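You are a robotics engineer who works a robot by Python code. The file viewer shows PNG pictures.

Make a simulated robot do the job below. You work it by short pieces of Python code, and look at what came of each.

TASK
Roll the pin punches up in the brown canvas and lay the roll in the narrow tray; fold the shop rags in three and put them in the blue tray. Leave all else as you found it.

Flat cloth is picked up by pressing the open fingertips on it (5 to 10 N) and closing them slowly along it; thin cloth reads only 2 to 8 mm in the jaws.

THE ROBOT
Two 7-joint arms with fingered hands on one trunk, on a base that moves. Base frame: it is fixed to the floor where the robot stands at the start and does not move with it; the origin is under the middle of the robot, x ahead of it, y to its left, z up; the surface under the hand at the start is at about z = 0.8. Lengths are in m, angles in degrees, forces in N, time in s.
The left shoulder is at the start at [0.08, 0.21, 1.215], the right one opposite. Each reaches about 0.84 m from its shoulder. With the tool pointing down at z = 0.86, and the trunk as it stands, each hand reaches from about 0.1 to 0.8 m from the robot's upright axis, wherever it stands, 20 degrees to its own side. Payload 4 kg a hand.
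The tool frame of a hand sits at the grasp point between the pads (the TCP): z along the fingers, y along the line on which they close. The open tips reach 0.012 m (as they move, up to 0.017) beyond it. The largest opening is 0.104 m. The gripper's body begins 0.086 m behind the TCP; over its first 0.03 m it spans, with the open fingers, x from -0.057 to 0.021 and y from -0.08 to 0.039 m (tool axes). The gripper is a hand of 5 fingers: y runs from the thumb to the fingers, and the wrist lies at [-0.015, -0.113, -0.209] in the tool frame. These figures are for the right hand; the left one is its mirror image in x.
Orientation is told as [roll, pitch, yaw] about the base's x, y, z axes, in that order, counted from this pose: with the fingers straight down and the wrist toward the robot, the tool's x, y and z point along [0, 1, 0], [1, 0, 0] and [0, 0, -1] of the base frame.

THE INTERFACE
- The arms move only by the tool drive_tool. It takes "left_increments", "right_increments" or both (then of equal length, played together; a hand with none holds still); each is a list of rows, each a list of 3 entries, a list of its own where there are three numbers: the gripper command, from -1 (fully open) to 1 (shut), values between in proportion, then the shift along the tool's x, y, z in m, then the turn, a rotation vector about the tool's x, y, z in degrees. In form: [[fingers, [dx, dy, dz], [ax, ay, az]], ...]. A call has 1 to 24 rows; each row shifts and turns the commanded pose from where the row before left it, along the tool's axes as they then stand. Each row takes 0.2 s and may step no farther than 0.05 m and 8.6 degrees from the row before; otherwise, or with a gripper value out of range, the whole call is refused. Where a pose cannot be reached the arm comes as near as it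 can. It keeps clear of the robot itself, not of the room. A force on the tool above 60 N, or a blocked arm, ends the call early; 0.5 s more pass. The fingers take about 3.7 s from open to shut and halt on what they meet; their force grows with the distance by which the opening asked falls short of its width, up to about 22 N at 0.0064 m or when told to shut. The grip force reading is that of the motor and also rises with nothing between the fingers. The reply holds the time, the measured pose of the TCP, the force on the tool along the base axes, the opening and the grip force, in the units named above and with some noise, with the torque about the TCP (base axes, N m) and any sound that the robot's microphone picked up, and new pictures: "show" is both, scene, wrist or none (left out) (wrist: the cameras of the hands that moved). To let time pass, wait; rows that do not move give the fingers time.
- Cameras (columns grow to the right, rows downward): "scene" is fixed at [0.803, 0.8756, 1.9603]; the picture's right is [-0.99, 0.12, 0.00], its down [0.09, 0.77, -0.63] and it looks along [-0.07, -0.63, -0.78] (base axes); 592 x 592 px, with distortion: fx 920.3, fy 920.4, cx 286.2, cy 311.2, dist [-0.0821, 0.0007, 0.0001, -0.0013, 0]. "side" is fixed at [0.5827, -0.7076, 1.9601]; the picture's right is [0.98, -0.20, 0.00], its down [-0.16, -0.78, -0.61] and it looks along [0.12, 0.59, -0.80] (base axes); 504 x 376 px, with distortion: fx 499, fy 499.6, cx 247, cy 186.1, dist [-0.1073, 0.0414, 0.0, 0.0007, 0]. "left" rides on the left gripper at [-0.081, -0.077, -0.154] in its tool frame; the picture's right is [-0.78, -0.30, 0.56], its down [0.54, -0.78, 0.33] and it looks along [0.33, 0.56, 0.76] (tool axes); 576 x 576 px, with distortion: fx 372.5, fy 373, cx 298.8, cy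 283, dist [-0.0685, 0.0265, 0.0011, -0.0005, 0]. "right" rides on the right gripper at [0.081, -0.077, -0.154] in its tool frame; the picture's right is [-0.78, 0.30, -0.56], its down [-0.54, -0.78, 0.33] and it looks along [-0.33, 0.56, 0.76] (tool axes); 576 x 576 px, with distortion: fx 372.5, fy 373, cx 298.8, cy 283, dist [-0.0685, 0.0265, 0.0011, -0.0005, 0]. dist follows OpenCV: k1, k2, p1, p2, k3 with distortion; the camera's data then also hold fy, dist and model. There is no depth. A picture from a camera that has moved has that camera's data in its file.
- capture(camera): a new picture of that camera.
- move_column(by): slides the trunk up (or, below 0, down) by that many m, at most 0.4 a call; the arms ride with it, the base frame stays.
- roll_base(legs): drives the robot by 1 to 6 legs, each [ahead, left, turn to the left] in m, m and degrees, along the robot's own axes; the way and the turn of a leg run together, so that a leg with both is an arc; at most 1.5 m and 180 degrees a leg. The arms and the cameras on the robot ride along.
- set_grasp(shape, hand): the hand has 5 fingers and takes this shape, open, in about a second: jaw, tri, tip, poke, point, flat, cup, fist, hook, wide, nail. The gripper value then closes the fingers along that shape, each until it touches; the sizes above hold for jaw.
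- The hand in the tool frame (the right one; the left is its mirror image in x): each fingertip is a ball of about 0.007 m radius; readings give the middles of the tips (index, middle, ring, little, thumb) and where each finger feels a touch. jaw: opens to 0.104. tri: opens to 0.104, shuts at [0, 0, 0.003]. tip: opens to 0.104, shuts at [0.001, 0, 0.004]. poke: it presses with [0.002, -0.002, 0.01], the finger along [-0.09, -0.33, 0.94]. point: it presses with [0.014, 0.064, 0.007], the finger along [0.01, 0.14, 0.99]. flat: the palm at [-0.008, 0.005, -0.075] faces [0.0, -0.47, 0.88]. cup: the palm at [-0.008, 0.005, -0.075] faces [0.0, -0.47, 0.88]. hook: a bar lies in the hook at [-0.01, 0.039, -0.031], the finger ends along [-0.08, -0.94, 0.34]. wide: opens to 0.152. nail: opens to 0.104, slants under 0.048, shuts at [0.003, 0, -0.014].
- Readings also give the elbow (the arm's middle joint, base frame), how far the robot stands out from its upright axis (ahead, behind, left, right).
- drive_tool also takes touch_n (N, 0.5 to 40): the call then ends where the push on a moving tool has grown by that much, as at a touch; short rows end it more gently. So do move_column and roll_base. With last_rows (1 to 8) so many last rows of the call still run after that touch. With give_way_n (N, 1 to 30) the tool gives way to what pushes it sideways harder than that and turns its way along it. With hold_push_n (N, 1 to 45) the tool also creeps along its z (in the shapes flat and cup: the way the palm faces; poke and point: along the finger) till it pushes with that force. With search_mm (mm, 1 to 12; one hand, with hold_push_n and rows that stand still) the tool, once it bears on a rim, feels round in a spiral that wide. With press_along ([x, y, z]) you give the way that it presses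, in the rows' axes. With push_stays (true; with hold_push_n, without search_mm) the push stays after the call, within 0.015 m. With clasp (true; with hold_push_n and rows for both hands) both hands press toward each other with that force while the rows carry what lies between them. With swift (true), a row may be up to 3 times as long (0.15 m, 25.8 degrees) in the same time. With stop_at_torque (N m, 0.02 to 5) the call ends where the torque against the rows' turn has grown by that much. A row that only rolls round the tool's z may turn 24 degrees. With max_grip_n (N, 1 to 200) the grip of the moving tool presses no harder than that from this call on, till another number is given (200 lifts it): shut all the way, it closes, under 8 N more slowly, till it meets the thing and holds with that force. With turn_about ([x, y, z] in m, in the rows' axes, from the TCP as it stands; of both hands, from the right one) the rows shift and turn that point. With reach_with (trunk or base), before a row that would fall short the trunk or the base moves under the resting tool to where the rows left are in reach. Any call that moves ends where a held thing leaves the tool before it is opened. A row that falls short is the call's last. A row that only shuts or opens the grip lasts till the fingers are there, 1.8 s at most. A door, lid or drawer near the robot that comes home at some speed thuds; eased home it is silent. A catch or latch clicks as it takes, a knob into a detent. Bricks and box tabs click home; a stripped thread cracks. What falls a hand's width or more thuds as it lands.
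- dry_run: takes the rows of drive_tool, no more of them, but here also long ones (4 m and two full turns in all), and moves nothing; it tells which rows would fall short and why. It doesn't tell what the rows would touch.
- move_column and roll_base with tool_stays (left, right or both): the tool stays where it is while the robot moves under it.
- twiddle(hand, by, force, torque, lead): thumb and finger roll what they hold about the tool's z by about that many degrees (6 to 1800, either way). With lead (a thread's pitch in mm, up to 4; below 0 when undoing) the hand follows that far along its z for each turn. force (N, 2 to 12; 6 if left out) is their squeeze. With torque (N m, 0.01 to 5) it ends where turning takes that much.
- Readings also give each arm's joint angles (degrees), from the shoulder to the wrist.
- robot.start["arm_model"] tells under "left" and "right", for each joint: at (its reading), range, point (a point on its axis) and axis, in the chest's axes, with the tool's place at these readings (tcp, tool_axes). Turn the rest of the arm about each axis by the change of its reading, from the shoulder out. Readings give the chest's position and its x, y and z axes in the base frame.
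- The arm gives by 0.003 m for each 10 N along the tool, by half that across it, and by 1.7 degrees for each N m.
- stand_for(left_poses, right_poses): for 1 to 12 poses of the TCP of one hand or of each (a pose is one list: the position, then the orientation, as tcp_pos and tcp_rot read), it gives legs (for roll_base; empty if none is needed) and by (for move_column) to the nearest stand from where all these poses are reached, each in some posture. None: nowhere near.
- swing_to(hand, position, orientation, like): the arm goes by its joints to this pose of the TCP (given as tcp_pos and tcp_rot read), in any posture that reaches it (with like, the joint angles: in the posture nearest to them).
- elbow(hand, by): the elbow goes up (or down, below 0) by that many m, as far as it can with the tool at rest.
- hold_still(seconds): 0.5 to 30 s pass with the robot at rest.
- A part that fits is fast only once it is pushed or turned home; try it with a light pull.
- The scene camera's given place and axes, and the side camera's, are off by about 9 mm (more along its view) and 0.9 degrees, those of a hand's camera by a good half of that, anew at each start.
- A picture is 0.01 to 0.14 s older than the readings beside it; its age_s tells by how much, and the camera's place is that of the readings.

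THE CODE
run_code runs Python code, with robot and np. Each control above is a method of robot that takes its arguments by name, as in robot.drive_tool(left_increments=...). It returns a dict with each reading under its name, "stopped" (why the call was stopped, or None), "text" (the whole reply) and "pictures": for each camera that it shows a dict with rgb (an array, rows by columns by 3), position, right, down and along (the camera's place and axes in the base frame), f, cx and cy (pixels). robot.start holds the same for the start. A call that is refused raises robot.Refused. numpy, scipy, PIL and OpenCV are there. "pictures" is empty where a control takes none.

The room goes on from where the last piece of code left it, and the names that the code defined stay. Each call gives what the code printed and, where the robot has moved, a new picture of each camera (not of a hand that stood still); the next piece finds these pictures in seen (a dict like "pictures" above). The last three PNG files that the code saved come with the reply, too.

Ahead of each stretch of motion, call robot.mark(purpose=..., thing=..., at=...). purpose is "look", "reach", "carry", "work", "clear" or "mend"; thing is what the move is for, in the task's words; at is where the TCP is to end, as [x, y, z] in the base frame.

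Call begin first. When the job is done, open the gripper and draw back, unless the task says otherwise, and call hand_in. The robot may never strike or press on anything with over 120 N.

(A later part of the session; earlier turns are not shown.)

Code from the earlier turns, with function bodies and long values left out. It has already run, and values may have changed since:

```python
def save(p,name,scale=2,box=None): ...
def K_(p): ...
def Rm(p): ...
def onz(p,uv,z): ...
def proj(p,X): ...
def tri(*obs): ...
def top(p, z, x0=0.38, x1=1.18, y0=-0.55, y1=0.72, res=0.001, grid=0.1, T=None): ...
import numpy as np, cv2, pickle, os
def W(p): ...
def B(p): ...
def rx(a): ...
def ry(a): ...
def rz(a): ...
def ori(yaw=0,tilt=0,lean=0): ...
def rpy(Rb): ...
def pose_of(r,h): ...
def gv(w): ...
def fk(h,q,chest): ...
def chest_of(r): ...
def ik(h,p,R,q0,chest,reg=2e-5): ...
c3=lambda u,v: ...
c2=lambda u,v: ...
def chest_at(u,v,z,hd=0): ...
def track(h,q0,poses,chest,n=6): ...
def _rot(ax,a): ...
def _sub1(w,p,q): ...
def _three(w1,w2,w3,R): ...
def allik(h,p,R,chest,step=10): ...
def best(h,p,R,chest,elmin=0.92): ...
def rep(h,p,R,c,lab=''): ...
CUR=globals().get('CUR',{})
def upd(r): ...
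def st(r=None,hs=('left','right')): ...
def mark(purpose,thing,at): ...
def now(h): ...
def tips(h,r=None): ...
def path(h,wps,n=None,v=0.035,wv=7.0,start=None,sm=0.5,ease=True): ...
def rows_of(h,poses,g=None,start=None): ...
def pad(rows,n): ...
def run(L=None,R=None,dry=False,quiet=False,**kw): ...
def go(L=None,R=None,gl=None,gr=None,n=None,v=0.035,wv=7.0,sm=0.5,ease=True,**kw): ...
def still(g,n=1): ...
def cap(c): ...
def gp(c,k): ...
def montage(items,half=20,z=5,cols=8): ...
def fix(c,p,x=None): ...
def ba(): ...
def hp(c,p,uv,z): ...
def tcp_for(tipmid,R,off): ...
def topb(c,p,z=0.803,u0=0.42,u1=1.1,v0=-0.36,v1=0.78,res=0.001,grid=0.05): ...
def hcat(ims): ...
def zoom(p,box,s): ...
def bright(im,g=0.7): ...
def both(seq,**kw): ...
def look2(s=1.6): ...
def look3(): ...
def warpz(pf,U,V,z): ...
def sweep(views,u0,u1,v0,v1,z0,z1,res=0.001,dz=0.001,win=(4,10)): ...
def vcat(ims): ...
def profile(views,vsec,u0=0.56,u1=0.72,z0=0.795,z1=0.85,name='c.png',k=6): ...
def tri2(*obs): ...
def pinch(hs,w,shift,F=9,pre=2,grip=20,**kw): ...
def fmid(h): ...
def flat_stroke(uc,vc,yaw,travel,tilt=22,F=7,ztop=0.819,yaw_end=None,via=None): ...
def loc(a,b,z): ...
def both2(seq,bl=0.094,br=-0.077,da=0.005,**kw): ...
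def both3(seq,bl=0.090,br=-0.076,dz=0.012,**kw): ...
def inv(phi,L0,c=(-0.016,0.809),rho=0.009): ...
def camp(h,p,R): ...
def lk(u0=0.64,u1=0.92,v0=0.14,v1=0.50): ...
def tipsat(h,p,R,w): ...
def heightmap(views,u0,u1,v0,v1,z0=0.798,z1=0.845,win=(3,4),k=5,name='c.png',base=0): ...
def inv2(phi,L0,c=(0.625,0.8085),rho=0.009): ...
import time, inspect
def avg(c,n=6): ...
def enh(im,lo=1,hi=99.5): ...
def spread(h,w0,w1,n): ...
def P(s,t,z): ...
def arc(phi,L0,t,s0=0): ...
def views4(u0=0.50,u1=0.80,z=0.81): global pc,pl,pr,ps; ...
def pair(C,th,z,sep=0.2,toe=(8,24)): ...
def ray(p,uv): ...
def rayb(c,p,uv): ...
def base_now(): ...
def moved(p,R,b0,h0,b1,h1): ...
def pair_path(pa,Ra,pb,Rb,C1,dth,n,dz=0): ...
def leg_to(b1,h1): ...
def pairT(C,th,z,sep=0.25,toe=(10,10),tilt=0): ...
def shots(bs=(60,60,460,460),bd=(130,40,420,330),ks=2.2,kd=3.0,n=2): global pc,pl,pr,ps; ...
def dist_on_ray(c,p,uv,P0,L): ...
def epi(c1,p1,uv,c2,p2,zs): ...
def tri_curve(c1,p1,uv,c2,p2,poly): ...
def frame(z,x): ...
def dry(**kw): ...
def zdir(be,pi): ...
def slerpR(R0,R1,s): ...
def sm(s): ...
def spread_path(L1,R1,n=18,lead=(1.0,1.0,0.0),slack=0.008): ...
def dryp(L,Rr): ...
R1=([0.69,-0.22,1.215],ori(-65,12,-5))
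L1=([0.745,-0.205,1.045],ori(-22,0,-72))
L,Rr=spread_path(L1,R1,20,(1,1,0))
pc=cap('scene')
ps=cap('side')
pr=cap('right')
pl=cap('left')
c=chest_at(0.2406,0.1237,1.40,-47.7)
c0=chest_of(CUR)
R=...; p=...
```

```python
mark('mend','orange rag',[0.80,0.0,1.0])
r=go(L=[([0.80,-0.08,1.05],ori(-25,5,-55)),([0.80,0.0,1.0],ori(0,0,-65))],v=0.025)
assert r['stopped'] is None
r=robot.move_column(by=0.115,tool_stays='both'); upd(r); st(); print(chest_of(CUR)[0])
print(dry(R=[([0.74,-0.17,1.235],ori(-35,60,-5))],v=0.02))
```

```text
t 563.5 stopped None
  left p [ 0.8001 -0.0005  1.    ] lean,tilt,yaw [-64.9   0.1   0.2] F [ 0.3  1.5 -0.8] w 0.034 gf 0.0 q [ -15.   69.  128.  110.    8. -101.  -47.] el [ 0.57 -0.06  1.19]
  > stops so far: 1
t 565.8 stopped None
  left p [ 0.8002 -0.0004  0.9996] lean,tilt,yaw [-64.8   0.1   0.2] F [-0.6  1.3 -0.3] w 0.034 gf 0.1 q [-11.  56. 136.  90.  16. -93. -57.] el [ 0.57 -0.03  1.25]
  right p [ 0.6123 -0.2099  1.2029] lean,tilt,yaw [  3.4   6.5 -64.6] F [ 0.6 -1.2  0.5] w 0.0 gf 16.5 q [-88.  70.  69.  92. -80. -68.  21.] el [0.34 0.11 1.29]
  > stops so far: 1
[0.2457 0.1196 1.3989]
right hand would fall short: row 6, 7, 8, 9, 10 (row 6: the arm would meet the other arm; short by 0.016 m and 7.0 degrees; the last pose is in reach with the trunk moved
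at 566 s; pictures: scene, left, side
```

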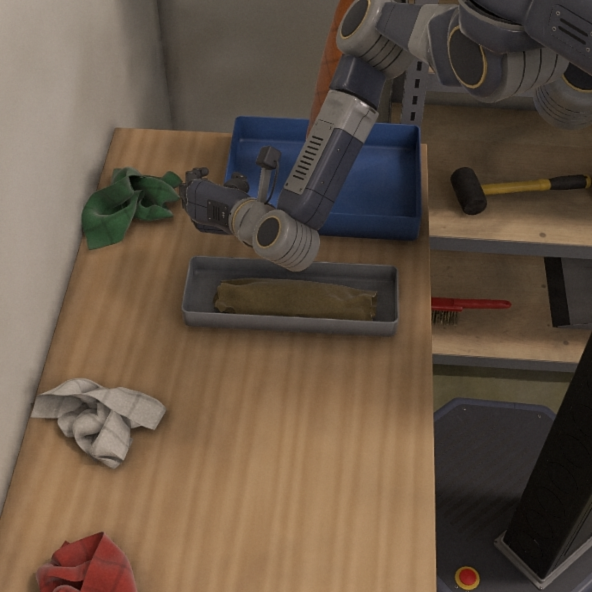

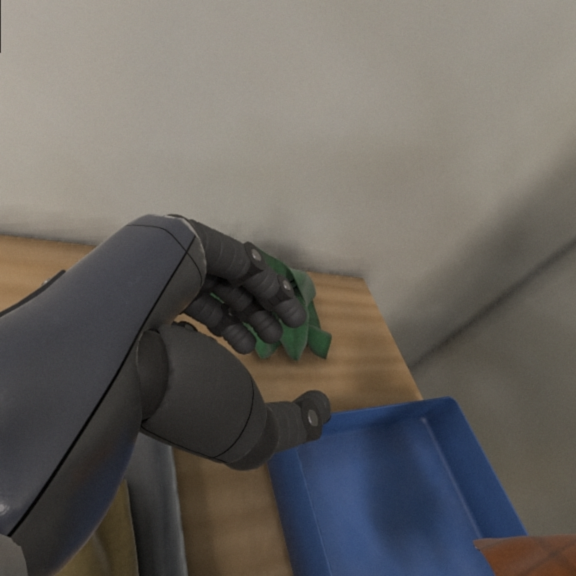

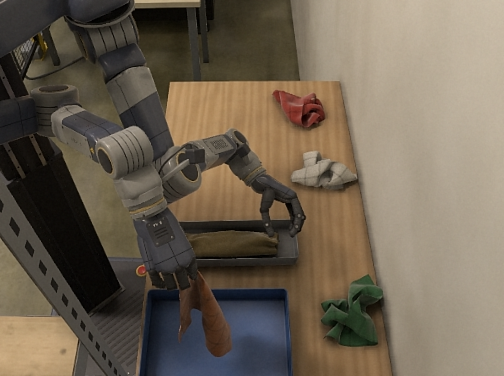

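```python
r=robot.elbow(hand='left',by=-0.2); upd(r); st()
r=robot.elbow(hand='right',by=-0.2); upd(r); st()
print(dry(R=[([0.74,-0.17,1.235],ori(-35,60,-5))],v=0.02))
```

```text
t 568.0 stopped None
  left p [ 0.8006 -0.0001  1.0005] lean,tilt,yaw [-64.9   0.1   0.2] F [-1.7  1.8  0.2] w 0.034 gf 0.0 q [-83.  13. 140.  89.  65. -57. -16.] el [0.39 0.15 1.11]
  right p [ 0.6122 -0.2097  1.2035] lean,tilt,yaw [  3.4   6.5 -64.6] F [-0.6 -0.5 -0.3] w 0.0 gf 15.8 q [-88.  69.  69.  92. -80. -68.  21.] el [0.34 0.11 1.29]
  > stops so far: 1
t 569.9 stopped None
  left p [ 0.8003 -0.0004  1.0003] lean,tilt,yaw [-64.8   0.1   0.1] F [-1.   2.7  0. ] w 0.034 gf 0.0 q [-83.  13. 140.  89.  65. -57. -16.] el [0.39 0.15 1.11]
  right p [ 0.6122 -0.2099  1.203 ] lean,tilt,yaw [  3.4   6.5 -64.6] F [-0.2 -1.   0.2] w 0.0 gf 16.0 q [ -56.   44.   14.   92.  -46. -100.   37.] el [ 0.33 -0.05  1.17]
  > stops so far: 1
OK
at 571 s; pictures: scene, side
```

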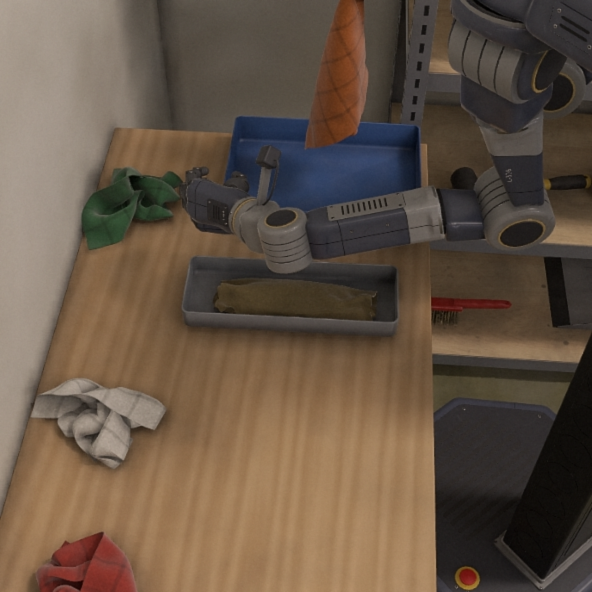

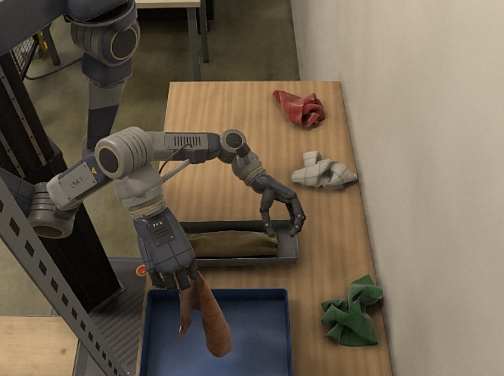

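```python
import time, inspect
st()
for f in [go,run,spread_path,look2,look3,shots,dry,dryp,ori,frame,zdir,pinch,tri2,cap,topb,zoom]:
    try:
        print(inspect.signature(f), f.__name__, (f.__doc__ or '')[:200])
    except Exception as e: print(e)
look3()
```

```text
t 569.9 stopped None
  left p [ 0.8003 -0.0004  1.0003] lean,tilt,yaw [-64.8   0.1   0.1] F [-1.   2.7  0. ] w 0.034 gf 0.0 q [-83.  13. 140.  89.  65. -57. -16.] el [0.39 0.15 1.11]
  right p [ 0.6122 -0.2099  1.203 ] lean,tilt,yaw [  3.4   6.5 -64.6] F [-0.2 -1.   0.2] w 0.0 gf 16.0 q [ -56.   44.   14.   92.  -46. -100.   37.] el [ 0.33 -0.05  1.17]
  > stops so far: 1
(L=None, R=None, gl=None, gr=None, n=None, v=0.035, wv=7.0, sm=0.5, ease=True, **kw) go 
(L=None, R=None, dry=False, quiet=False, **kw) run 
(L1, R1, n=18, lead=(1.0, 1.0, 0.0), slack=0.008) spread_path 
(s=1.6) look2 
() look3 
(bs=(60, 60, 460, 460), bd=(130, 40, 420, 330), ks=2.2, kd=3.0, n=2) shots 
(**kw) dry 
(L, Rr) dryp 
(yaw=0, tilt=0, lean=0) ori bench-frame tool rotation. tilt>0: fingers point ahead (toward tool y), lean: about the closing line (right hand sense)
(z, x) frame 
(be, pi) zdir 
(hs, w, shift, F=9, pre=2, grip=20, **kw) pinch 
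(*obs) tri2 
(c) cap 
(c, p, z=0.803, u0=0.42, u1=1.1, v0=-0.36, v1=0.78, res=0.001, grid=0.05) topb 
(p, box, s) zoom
at 574 s; pictures: b.png
```

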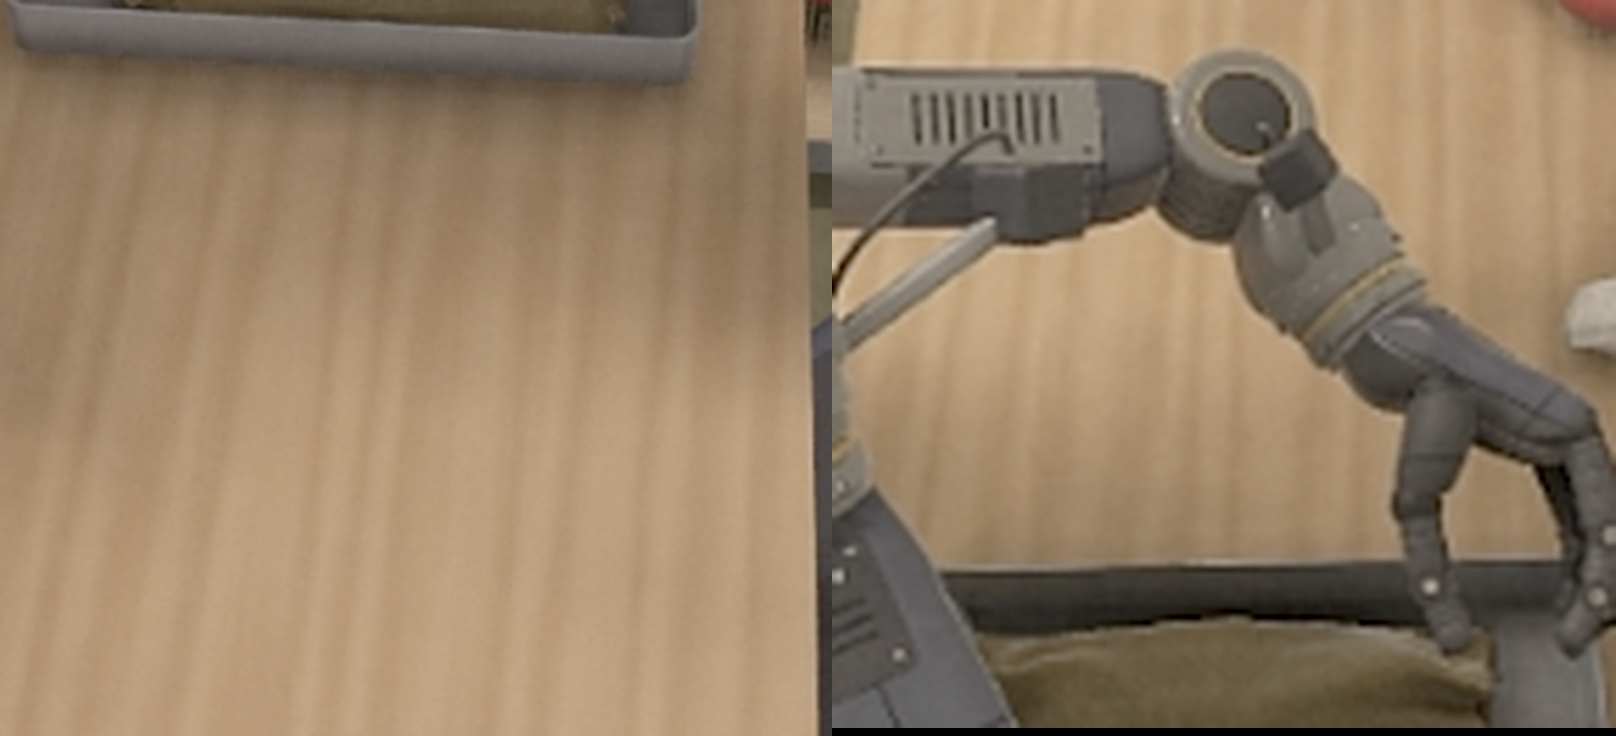

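```python
from PIL import Image
PS={c:cap(c) for c in ['scene','side','left','right']}
print(type(PS['scene']), PS['scene'].keys() if isinstance(PS['scene'],dict) else '')
def rs(a,s): 
    im=Image.fromarray(a); return np.array(im.resize((int(im.width*s),int(im.height*s)),Image.LANCZOS))
def pad2(a,b):
    h=max(a.shape[0],b.shape[0]); 
    A=np.zeros((h,a.shape[1]+b.shape[1],3),np.uint8); A[:a.shape[0],:a.shape[1]]=a; A[:b.shape[0],a.shape[1]:]=b; return A
Image.fromarray(pad2(rs(PS['scene']['rgb'],1.5),rs(PS['side']['rgb'],2))).save('a.png')
Image.fromarray(pad2(rs(PS['left']['rgb'],1.5),rs(PS['right']['rgb'],1.5))).save('b.png')
import inspect
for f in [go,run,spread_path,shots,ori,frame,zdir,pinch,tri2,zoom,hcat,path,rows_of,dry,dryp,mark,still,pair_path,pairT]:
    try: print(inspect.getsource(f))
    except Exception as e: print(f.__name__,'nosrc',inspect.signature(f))
```

```text
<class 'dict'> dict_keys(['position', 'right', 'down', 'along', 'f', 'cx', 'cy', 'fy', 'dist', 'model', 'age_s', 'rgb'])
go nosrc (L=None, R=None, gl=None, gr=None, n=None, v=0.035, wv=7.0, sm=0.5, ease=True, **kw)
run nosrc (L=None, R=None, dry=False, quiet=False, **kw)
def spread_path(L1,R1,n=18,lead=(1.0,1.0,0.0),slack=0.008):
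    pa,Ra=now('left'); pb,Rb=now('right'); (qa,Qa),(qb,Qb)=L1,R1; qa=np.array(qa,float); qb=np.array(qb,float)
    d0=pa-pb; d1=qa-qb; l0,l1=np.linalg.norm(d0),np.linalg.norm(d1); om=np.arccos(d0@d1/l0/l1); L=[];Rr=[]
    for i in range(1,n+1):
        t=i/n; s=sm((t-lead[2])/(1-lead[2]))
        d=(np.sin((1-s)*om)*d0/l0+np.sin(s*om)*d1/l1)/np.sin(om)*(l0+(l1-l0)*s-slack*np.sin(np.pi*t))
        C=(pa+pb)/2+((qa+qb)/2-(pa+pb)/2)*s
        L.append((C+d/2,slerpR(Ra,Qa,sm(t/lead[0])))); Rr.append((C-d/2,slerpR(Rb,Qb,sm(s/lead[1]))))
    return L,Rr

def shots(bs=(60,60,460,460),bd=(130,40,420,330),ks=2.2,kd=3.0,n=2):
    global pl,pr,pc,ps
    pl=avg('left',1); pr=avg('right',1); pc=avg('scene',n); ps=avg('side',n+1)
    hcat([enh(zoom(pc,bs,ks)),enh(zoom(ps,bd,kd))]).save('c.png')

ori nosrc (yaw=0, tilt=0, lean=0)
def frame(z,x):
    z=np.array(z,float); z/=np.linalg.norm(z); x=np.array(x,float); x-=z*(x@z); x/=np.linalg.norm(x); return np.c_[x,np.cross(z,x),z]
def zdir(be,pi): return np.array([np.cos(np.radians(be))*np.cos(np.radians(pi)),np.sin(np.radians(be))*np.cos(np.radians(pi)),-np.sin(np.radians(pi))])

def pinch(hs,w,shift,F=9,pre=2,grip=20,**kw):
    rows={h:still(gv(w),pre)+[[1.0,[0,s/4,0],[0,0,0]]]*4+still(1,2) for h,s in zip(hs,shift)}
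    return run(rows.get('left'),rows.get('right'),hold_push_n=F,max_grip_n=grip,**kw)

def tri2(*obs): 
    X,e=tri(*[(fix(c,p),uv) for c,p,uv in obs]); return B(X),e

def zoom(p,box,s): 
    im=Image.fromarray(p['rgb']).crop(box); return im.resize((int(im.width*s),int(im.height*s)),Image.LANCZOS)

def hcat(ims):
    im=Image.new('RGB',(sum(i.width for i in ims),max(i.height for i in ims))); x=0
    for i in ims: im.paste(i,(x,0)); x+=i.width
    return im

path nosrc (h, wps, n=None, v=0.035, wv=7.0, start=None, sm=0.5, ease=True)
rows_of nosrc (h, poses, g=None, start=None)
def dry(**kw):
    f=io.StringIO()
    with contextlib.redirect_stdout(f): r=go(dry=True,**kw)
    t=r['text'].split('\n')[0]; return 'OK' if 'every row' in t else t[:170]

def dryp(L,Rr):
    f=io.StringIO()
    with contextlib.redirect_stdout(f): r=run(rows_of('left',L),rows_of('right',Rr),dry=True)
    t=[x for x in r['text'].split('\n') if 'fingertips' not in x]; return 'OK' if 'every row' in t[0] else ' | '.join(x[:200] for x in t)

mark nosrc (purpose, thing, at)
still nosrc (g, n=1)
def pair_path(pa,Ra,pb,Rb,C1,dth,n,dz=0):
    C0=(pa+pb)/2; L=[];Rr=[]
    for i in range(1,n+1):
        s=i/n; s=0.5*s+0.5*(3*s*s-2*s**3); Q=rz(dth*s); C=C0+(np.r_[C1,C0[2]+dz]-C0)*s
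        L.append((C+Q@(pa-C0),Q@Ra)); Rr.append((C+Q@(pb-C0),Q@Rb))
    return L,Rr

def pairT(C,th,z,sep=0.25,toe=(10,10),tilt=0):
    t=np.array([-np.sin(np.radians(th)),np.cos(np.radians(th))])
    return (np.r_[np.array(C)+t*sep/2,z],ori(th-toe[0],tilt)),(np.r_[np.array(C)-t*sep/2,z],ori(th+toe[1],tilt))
at 578 s; pictures: a.png, b.png
```

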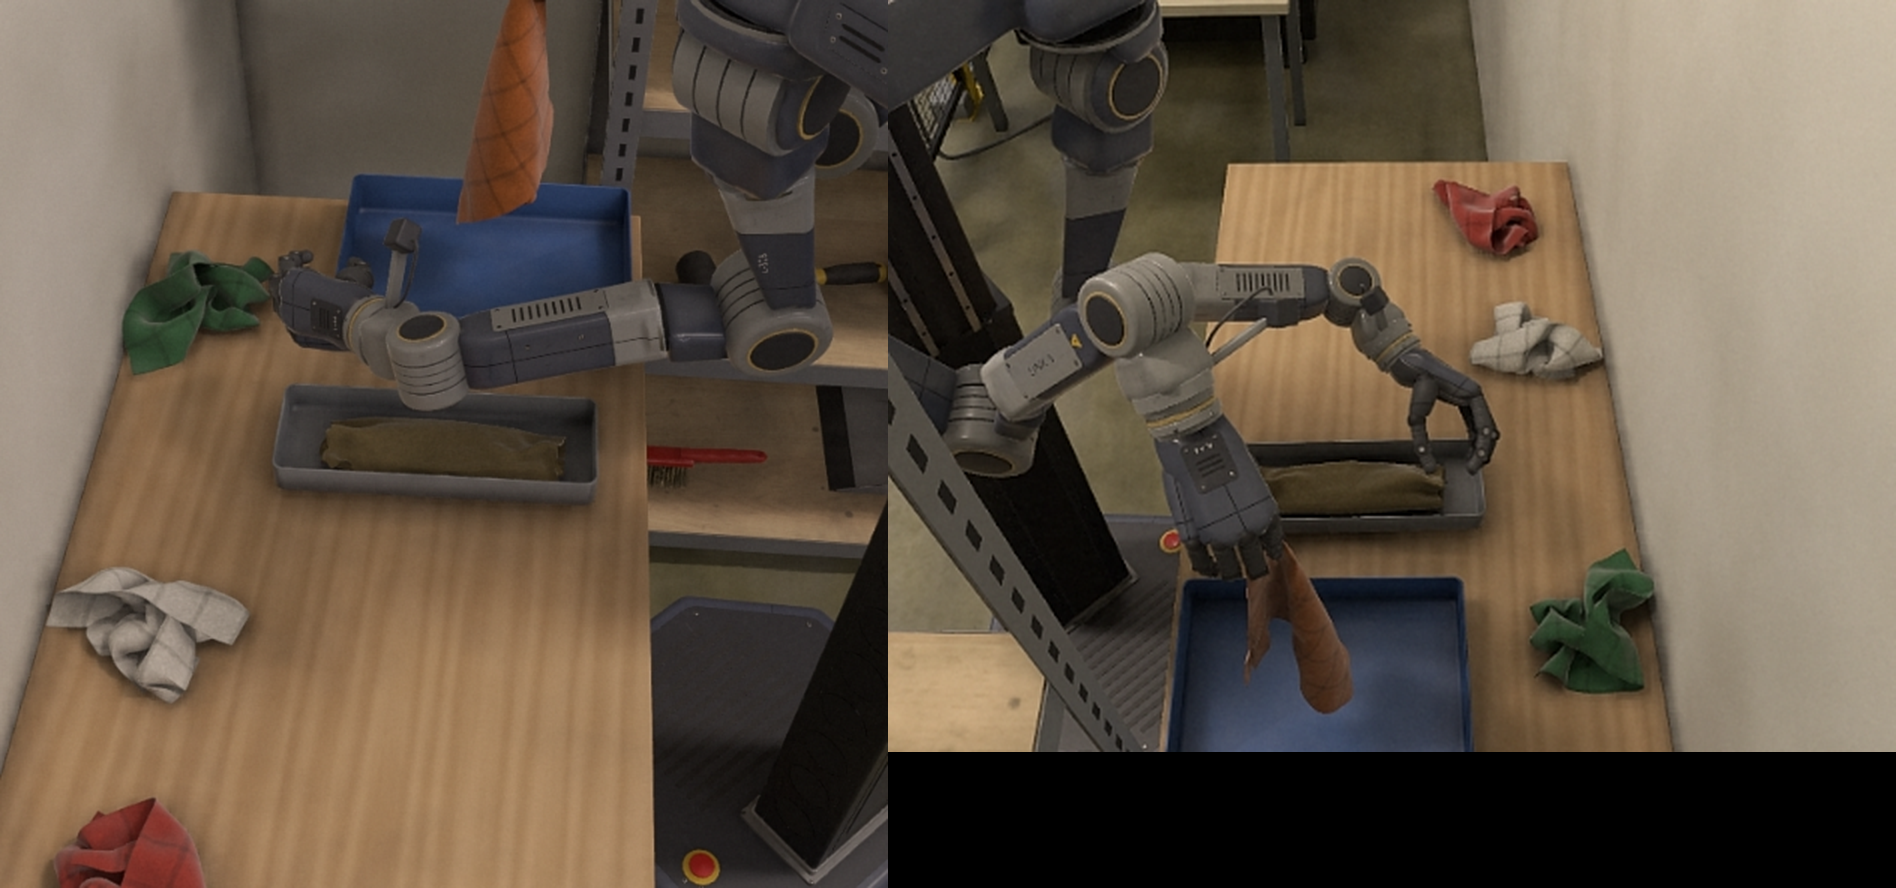

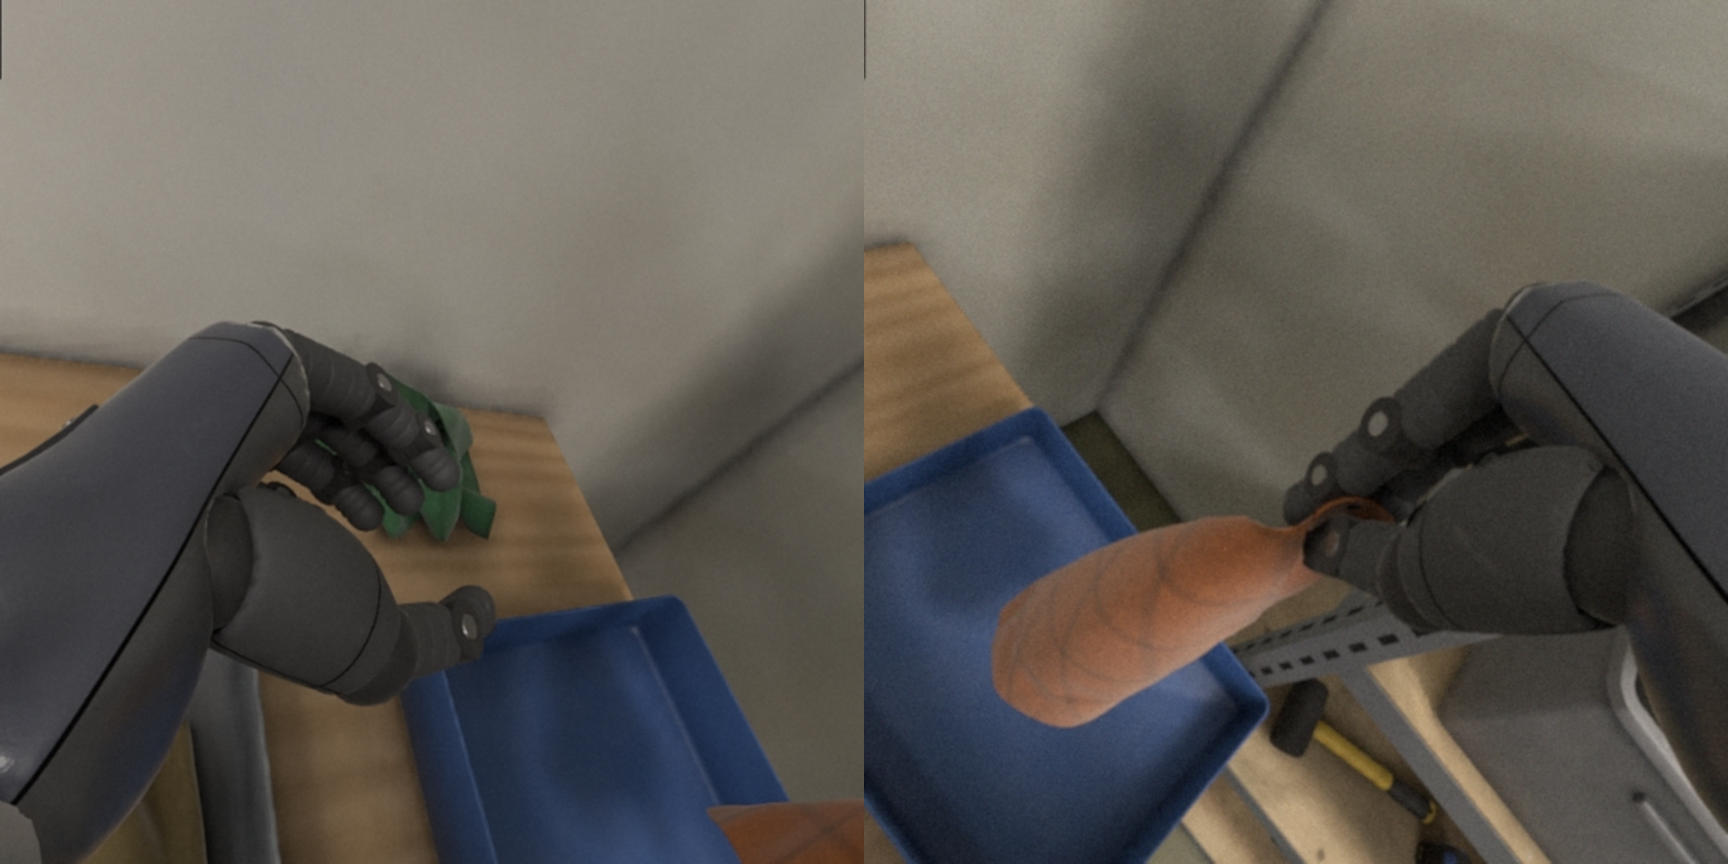

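```python
T=([0.74,-0.17,1.235], ori(-35,60,-5))
print(dry(R=[T]))
mark('work','shop rag (orange)',T[0])
r=go(R=[T],v=0.025,wv=6); assert r['stopped'] is None
time.sleep(2)
def full(sa=1.5,sb=2.0):
    global pl,pr,pc,ps
    pl=cap('left'); pr=cap('right'); pc=cap('scene'); ps=cap('side')
    hcat([enh(zoom(pc,(0,0,592,592),sa)),enh(zoom(ps,(0,0,504,376),sb))]).save('a.png')
    hcat([enh(zoom(pl,(0,0,576,576),1.5)),enh(zoom(pr,(0,0,576,576),1.5))]).save('b.png')
full()
```

```text
OK
t 582.2 stopped None
  right p [ 0.7392 -0.1706  1.2351] lean,tilt,yaw [ -5.   59.9 -35.2] F [-1.  -2.5  3.6] w 0.0 gf 15.4 q [-51.  29.  -6.  79. -80. -48.  69.] el [ 0.27 -0.08  1.13]
  > stops so far: 1
at 586 s; pictures: scene, right, side, a.png, b.png
```

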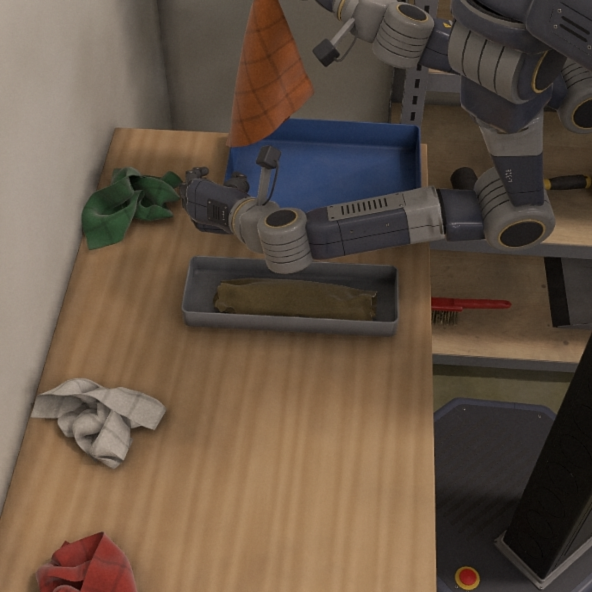

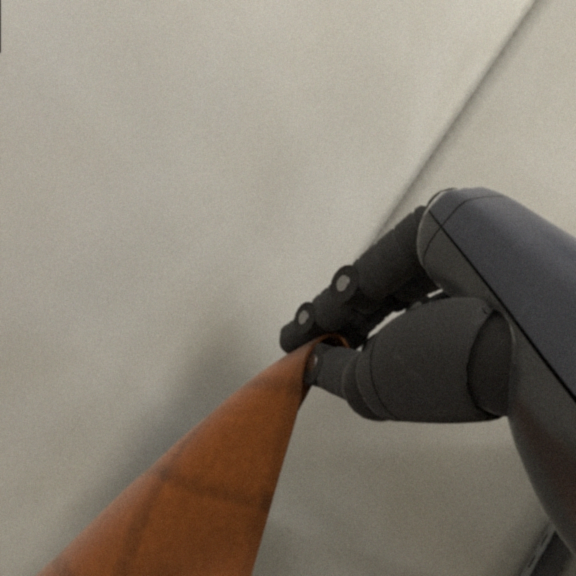

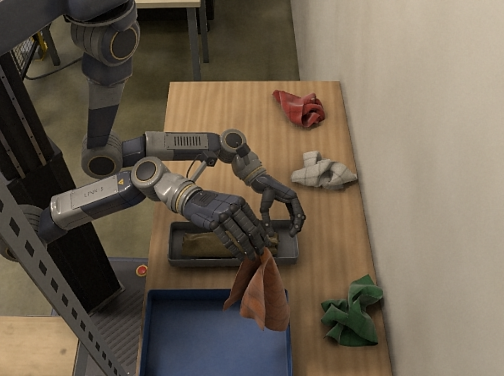

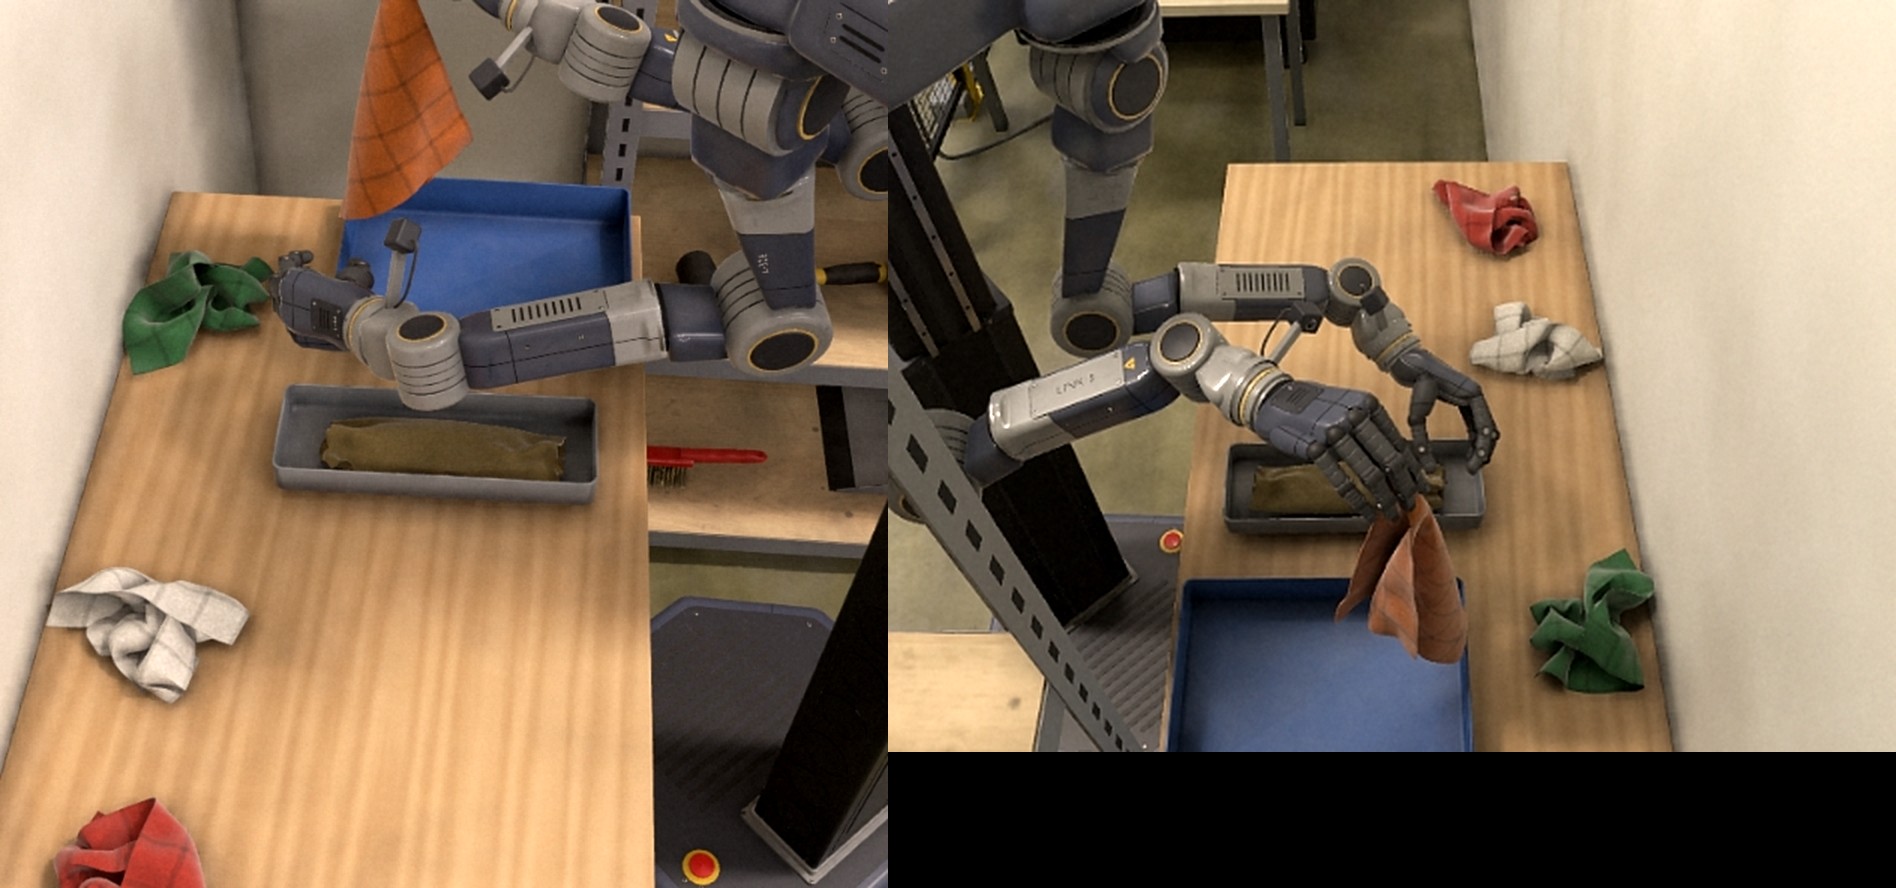

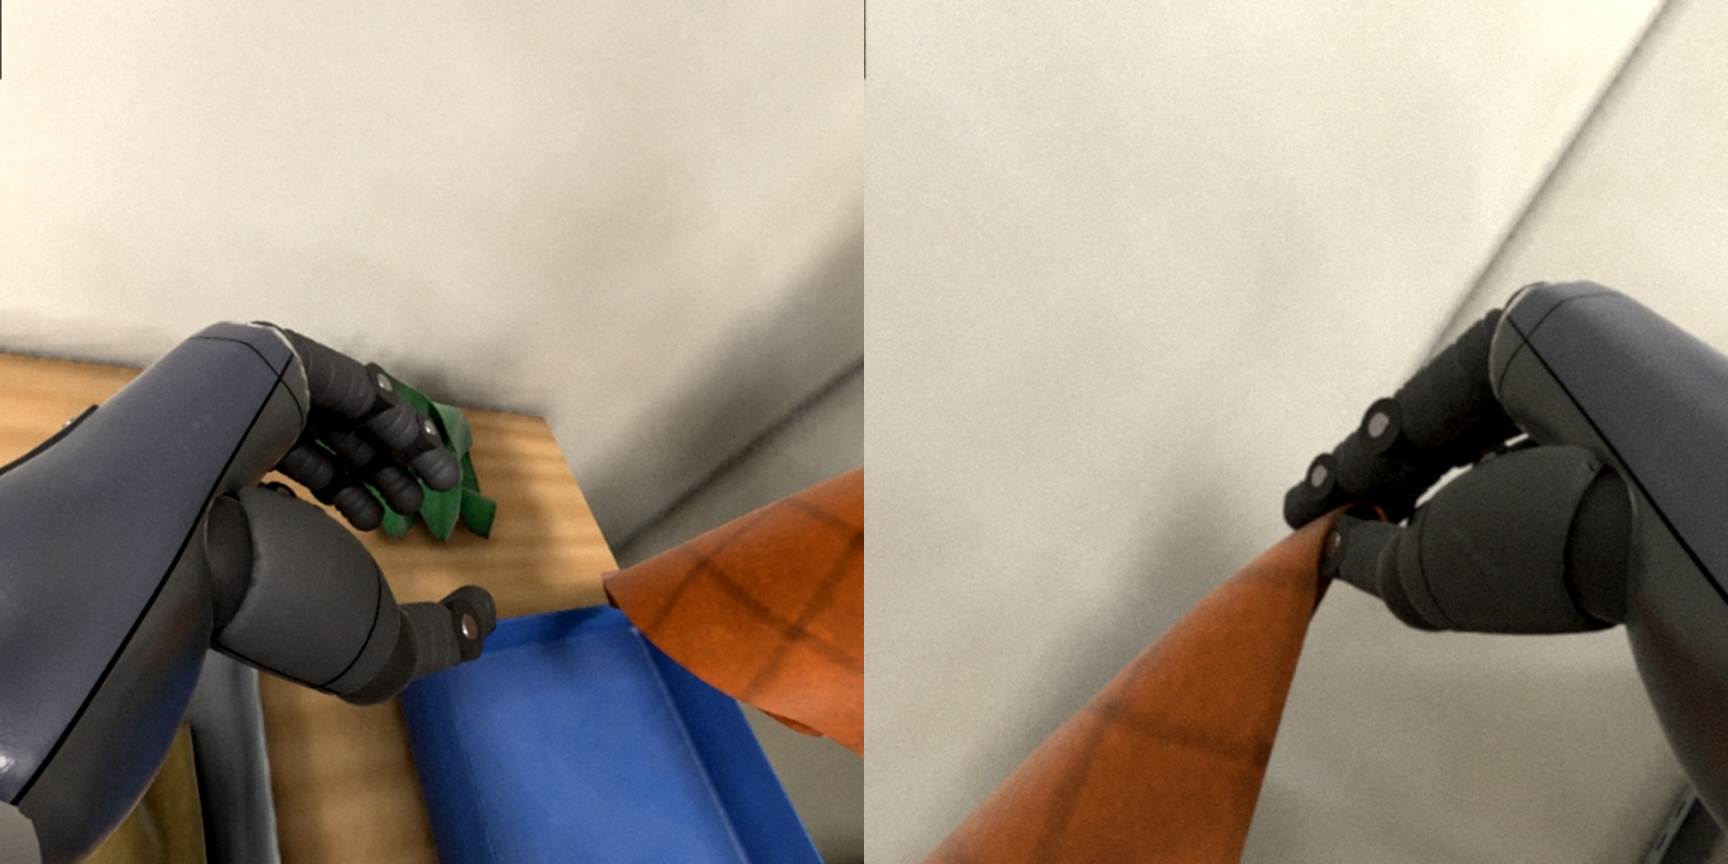

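```python
pc=avg('scene',2); ps=avg('side',4)
hcat([enh(zoom(pc,(200,0,340,170),5.5)),enh(zoom(ps,(200,220,320,345),8))]).save('c.png')
```

```text
at 592 s; pictures: c.png
```

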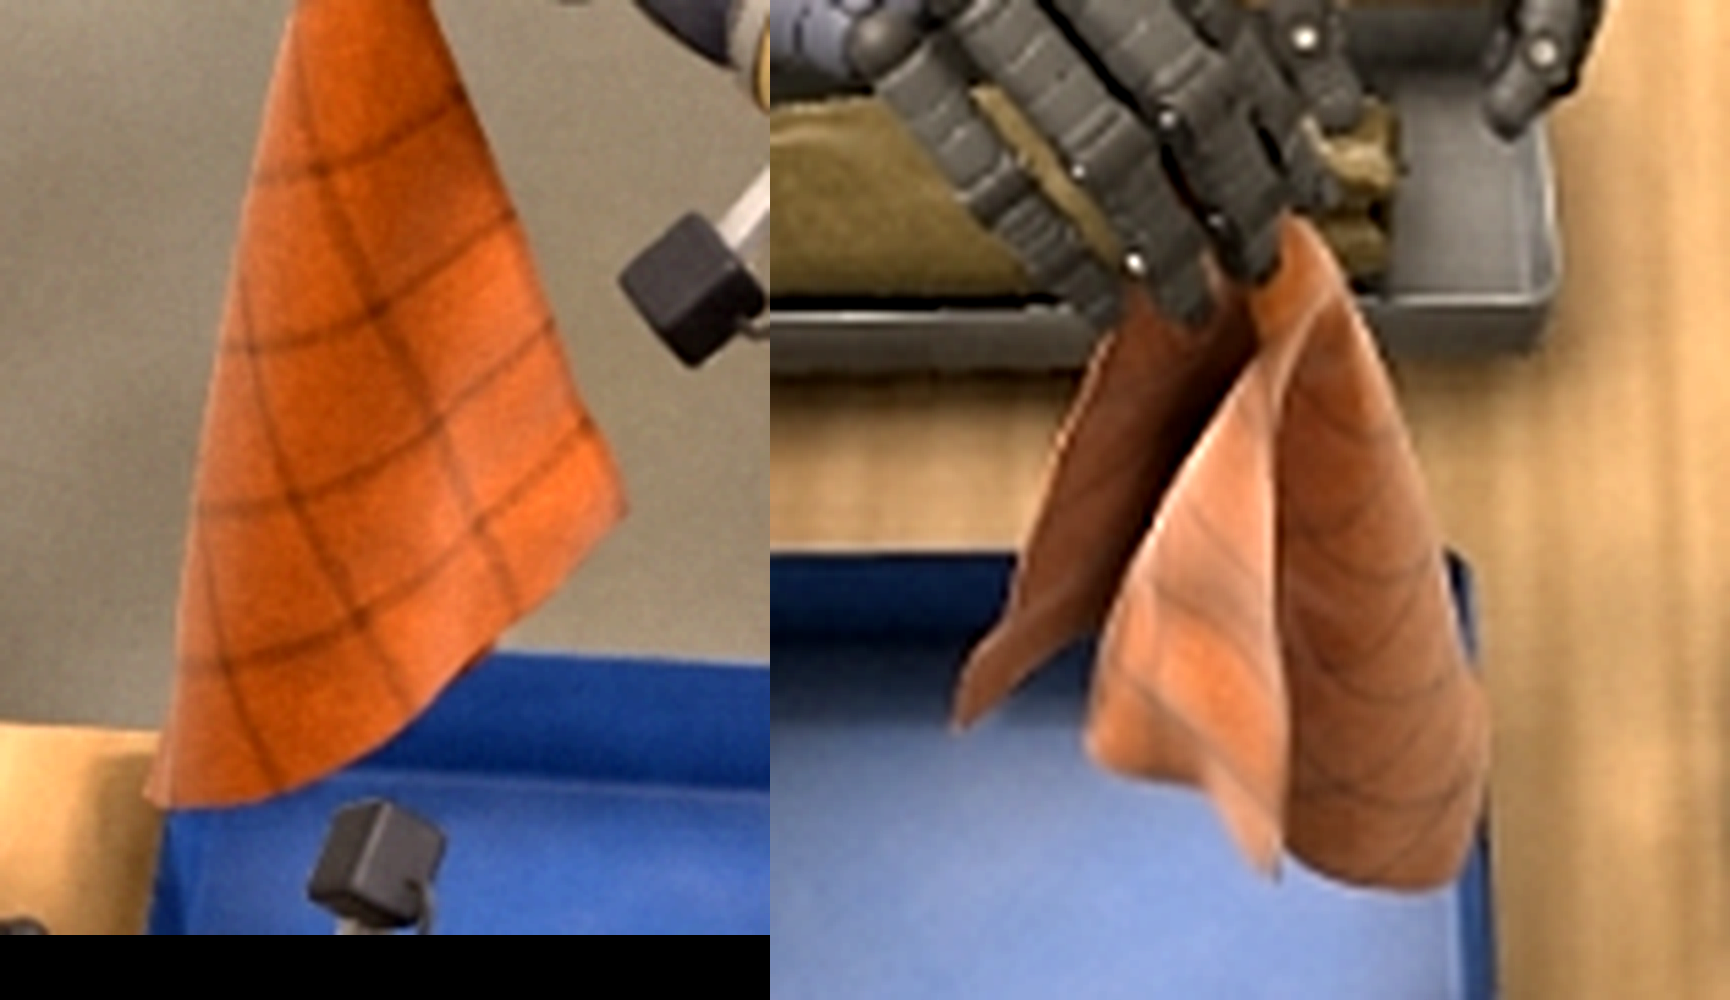

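```python
pR,RR=now('right')
print('C',tri2(('scene',pc,(314,93.6)),('side',ps,(223.4,311.3))))
print('fold bottom',tri2(('scene',pc,(290.4,116.4)),('side',ps,(240,314))))
print('D?',tri2(('scene',pc,(226.5,144.5)),('side',ps,(289,308)),('left',pl,(402,383))))
print('D?',tri2(('scene',pc,(226.5,144.5)),('left',pl,(402,383))))
for L in (0.235,0.245,0.255): print('A',L,dist_on_ray('side',ps,(263.4,330),pR,L))
for L in (0.25,0.26,0.27): print('fold',L,dist_on_ray('side',ps,(240,314),pR,L))
for L in (0.28,0.30,0.32): print('cone',L,dist_on_ray('side',ps,(281,331),pR,L))
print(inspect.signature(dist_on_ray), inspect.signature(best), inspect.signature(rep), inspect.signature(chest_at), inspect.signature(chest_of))
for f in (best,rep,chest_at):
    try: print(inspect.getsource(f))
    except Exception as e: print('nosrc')
```

```text
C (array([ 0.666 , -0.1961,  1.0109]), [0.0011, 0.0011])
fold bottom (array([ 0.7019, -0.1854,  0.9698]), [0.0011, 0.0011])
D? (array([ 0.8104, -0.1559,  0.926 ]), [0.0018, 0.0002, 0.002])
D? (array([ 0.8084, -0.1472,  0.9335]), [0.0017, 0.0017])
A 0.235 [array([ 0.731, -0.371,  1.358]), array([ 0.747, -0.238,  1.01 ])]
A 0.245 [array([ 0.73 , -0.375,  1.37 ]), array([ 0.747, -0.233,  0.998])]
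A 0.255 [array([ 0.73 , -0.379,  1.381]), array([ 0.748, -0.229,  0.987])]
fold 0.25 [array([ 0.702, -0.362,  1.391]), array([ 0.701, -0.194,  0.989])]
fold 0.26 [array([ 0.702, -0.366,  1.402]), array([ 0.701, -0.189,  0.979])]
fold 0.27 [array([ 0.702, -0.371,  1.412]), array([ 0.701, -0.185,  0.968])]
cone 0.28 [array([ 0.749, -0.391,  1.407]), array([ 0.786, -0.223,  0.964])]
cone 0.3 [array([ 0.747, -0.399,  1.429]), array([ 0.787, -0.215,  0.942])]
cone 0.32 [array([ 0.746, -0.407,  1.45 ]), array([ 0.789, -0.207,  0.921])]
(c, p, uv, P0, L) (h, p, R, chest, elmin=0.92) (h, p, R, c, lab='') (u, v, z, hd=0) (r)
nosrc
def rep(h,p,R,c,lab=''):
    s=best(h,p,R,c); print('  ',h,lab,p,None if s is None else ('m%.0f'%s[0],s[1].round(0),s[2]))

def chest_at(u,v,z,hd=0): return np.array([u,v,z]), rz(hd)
at 592 s; pictures: none, as the robot has not moved
```

```python
c=chest_of(CUR); print(c[0])
print(ori(0,0,-65).round(2))
def HL(be,pi=0,roll=0):
    # left handshake: z along bearing be, pitched down by pi; left tool x points down (index side = -x up)
    z=zdir(be,pi); F=frame(z,[0,0,-1]); return F
print(HL(-90,25).round(2))
for psi in (25,45,60,75):
  for (u,v) in [(0.70,-0.1),(0.70,0.0),(0.66,0.05),(0.62,0.0)]:
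    pr_=np.array([u,v,1.235]); A=pr_+rz(psi+35)@np.array([0.008,-0.062,-0.237])
    print(psi,(u,v)); rep('right',pr_,ori(psi,60,-5),c)
    for pi in (0,):
        rep('left',A.round(3),HL(psi-190,pi),c,f'be{psi-190} pi{pi}')
```

```text
[0.245  0.1197 1.4014]
[[ 0.    1.    0.  ]
 [ 0.42  0.   -0.91]
 [-0.91  0.   -0.42]]
[[-0.    1.    0.  ]
 [ 0.42  0.   -0.91]
 [-0.91  0.   -0.42]]
25 (0.7, -0.1)
   right  [ 0.7   -0.1    1.235] ('m57', array([ 21.,  51., -85.,  90.,   6.,   5.,  43.]), array([ 0.2026, -0.3028,  1.2095]))
   left be-165 pi0 [ 0.758 -0.124  0.998] None
25 (0.7, 0.0)
   right  [0.7   0.    1.235] ('m53', array([  9.,  52., -90.,  94., -55., -16., 104.]), array([ 0.2521, -0.2894,  1.2171]))
   left be-165 pi0 [ 0.758 -0.024  0.998] None
25 (0.66, 0.05)
   right  [0.66  0.05  1.235] ('m44', array([   6.,   55., -100.,  103.,  -51.,  -32.,  100.]), array([ 0.269 , -0.2932,  1.2333]))
   left be-165 pi0 [0.718 0.026 0.998] None
25 (0.62, 0.0)
   right  [0.62  0.    1.235] ('m36', array([  22.,   58., -108.,  111.,  -58.,  -28.,  108.]), array([ 0.2091, -0.328 ,  1.2461]))
   left be-165 pi0 [ 0.678 -0.024  0.998] ('m14', array([  55.,   42.,  -87.,   22.,  145., -101.,  -43.]), array([0.6485, 0.2454, 1.1788]))
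45 (0.7, -0.1)
   right  [ 0.7   -0.1    1.235] ('m56', array([ -3.,  37., -32.,  73., 108., -54., -80.]), array([ 0.2493, -0.2042,  1.1504]))
   left be-145 pi0 [ 0.762 -0.103  0.998] ('m3', array([ 36.,  43., -11.,   5.,  97., -94., -42.]), array([0.6395, 0.1664, 1.1697]))
45 (0.7, 0.0)
   right  [0.7   0.    1.235] ('m66', array([-16.,  30., -28.,  81.,  96., -44., -74.]), array([ 0.2492, -0.1574,  1.1322]))
   left be-145 pi0 [ 0.762 -0.003  0.998] ('m12', array([  53.,   38.,  -23.,   14.,   98., -102.,  -40.]), array([0.6225, 0.2245, 1.1554]))
45 (0.66, 0.05)
   right  [0.66  0.05  1.235] ('m54', array([  4.,  32., -64.,  93., 102., -25., -70.]), array([ 0.2211, -0.2104,  1.143 ]))
   left be-145 pi0 [0.722 0.047 0.998] ('m19', array([ 81.,  38., -85.,  32., 138., -96., -40.]), array([0.5963, 0.3178, 1.1652]))
45 (0.62, 0.0)
   right  [0.62  0.    1.235] ('m48', array([ 23.,  33., -76.,  99., 110., -30., -74.]), array([ 0.1725, -0.2357,  1.1463]))
   left be-145 pi0 [ 0.682 -0.003  0.998] ('m21', array([ 86.,  26., -75.,  46., 120., -91., -33.]), array([0.5413, 0.2965, 1.1309]))
60 (0.7, -0.1)
   right  [ 0.7   -0.1    1.235] ('m41', array([ -9.,  47., -26.,  54., 114., -74., -87.]), array([ 0.296 , -0.2174,  1.1842]))
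   left be-130 pi0 [ 0.761 -0.087  0.998] ('m37', array([ 60.,  25., -45.,  39., 119., -76., -32.]), array([0.5594, 0.2388, 1.1235]))
60 (0.7, 0.0)
   right  [0.7   0.    1.235] ('m48', array([-12.,  42., -37.,  66., 116., -58., -84.]), array([ 0.2864, -0.2006,  1.1681]))
   left be-130 pi0 [0.761 0.013 0.998] ('m26', array([ 81.,  27., -58.,  39., 119., -87., -33.]), array([0.5489, 0.2845, 1.1296]))
60 (0.66, 0.05)
   right  [0.66  0.05  1.235] ('m58', array([-20.,  31., -25.,  80., 100., -57., -76.]), array([ 0.2573, -0.1511,  1.1338]))
   left be-130 pi0 [0.721 0.063 0.998] ('m27', array([-75., -29.,  94.,  47., 128., -88., -35.]), array([0.5149, 0.3347, 1.1397]))
60 (0.62, 0.0)
   right  [0.62  0.    1.235] ('m53', array([ -3.,  28., -36.,  86., 105., -62., -75.]), array([ 0.2207, -0.1771,  1.1286]))
   left be-130 pi0 [0.681 0.013 0.998] ('m36', array([-64., -25.,  78.,  58., 128., -78., -34.]), array([0.4822, 0.3318, 1.1325]))
75 (0.7, -0.1)
   right  [ 0.7   -0.1    1.235] ('m23', array([-13.,  64., -41.,  25., 133., -91., -99.]), array([ 0.3476, -0.2426,  1.2571]))
   left be-115 pi0 [ 0.756 -0.071  0.998] ('m41', array([ 39.,   7.,   3.,  56.,  98., -74., -28.]), array([0.4671, 0.1981, 1.1015]))
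75 (0.7, 0.0)
   right  [0.7   0.    1.235] ('m36', array([-20.,  53., -29.,  44., 120., -79., -91.]), array([ 0.3383, -0.1954,  1.2072]))
   left be-115 pi0 [0.756 0.029 0.998] ('m38', array([-68., -18., 102.,  55., 117., -77., -30.]), array([0.4721, 0.2879, 1.1145]))
75 (0.66, 0.05)
   right  [0.66  0.05  1.235] ('m45', array([-18.,  43., -33.,  62., 116., -70., -84.]), array([ 0.3027, -0.1851,  1.1716]))
   left be-115 pi0 [0.716 0.079 0.998] ('m36', array([-46., -25.,  77.,  59., 127., -79., -34.]), array([0.4408, 0.3331, 1.1316]))
75 (0.62, 0.0)
   right  [0.62  0.    1.235] ('m41', array([ -5.,  41., -41.,  70., 120., -74., -82.]), array([ 0.265 , -0.2155,  1.1639]))
   left be-115 pi0 [0.676 0.029 0.998] ('m40', array([-21., -19.,  55.,  69., 117., -75., -32.]), array([0.3967, 0.2969, 1.1219]))
at 592 s; pictures: none, as the robot has not moved
```

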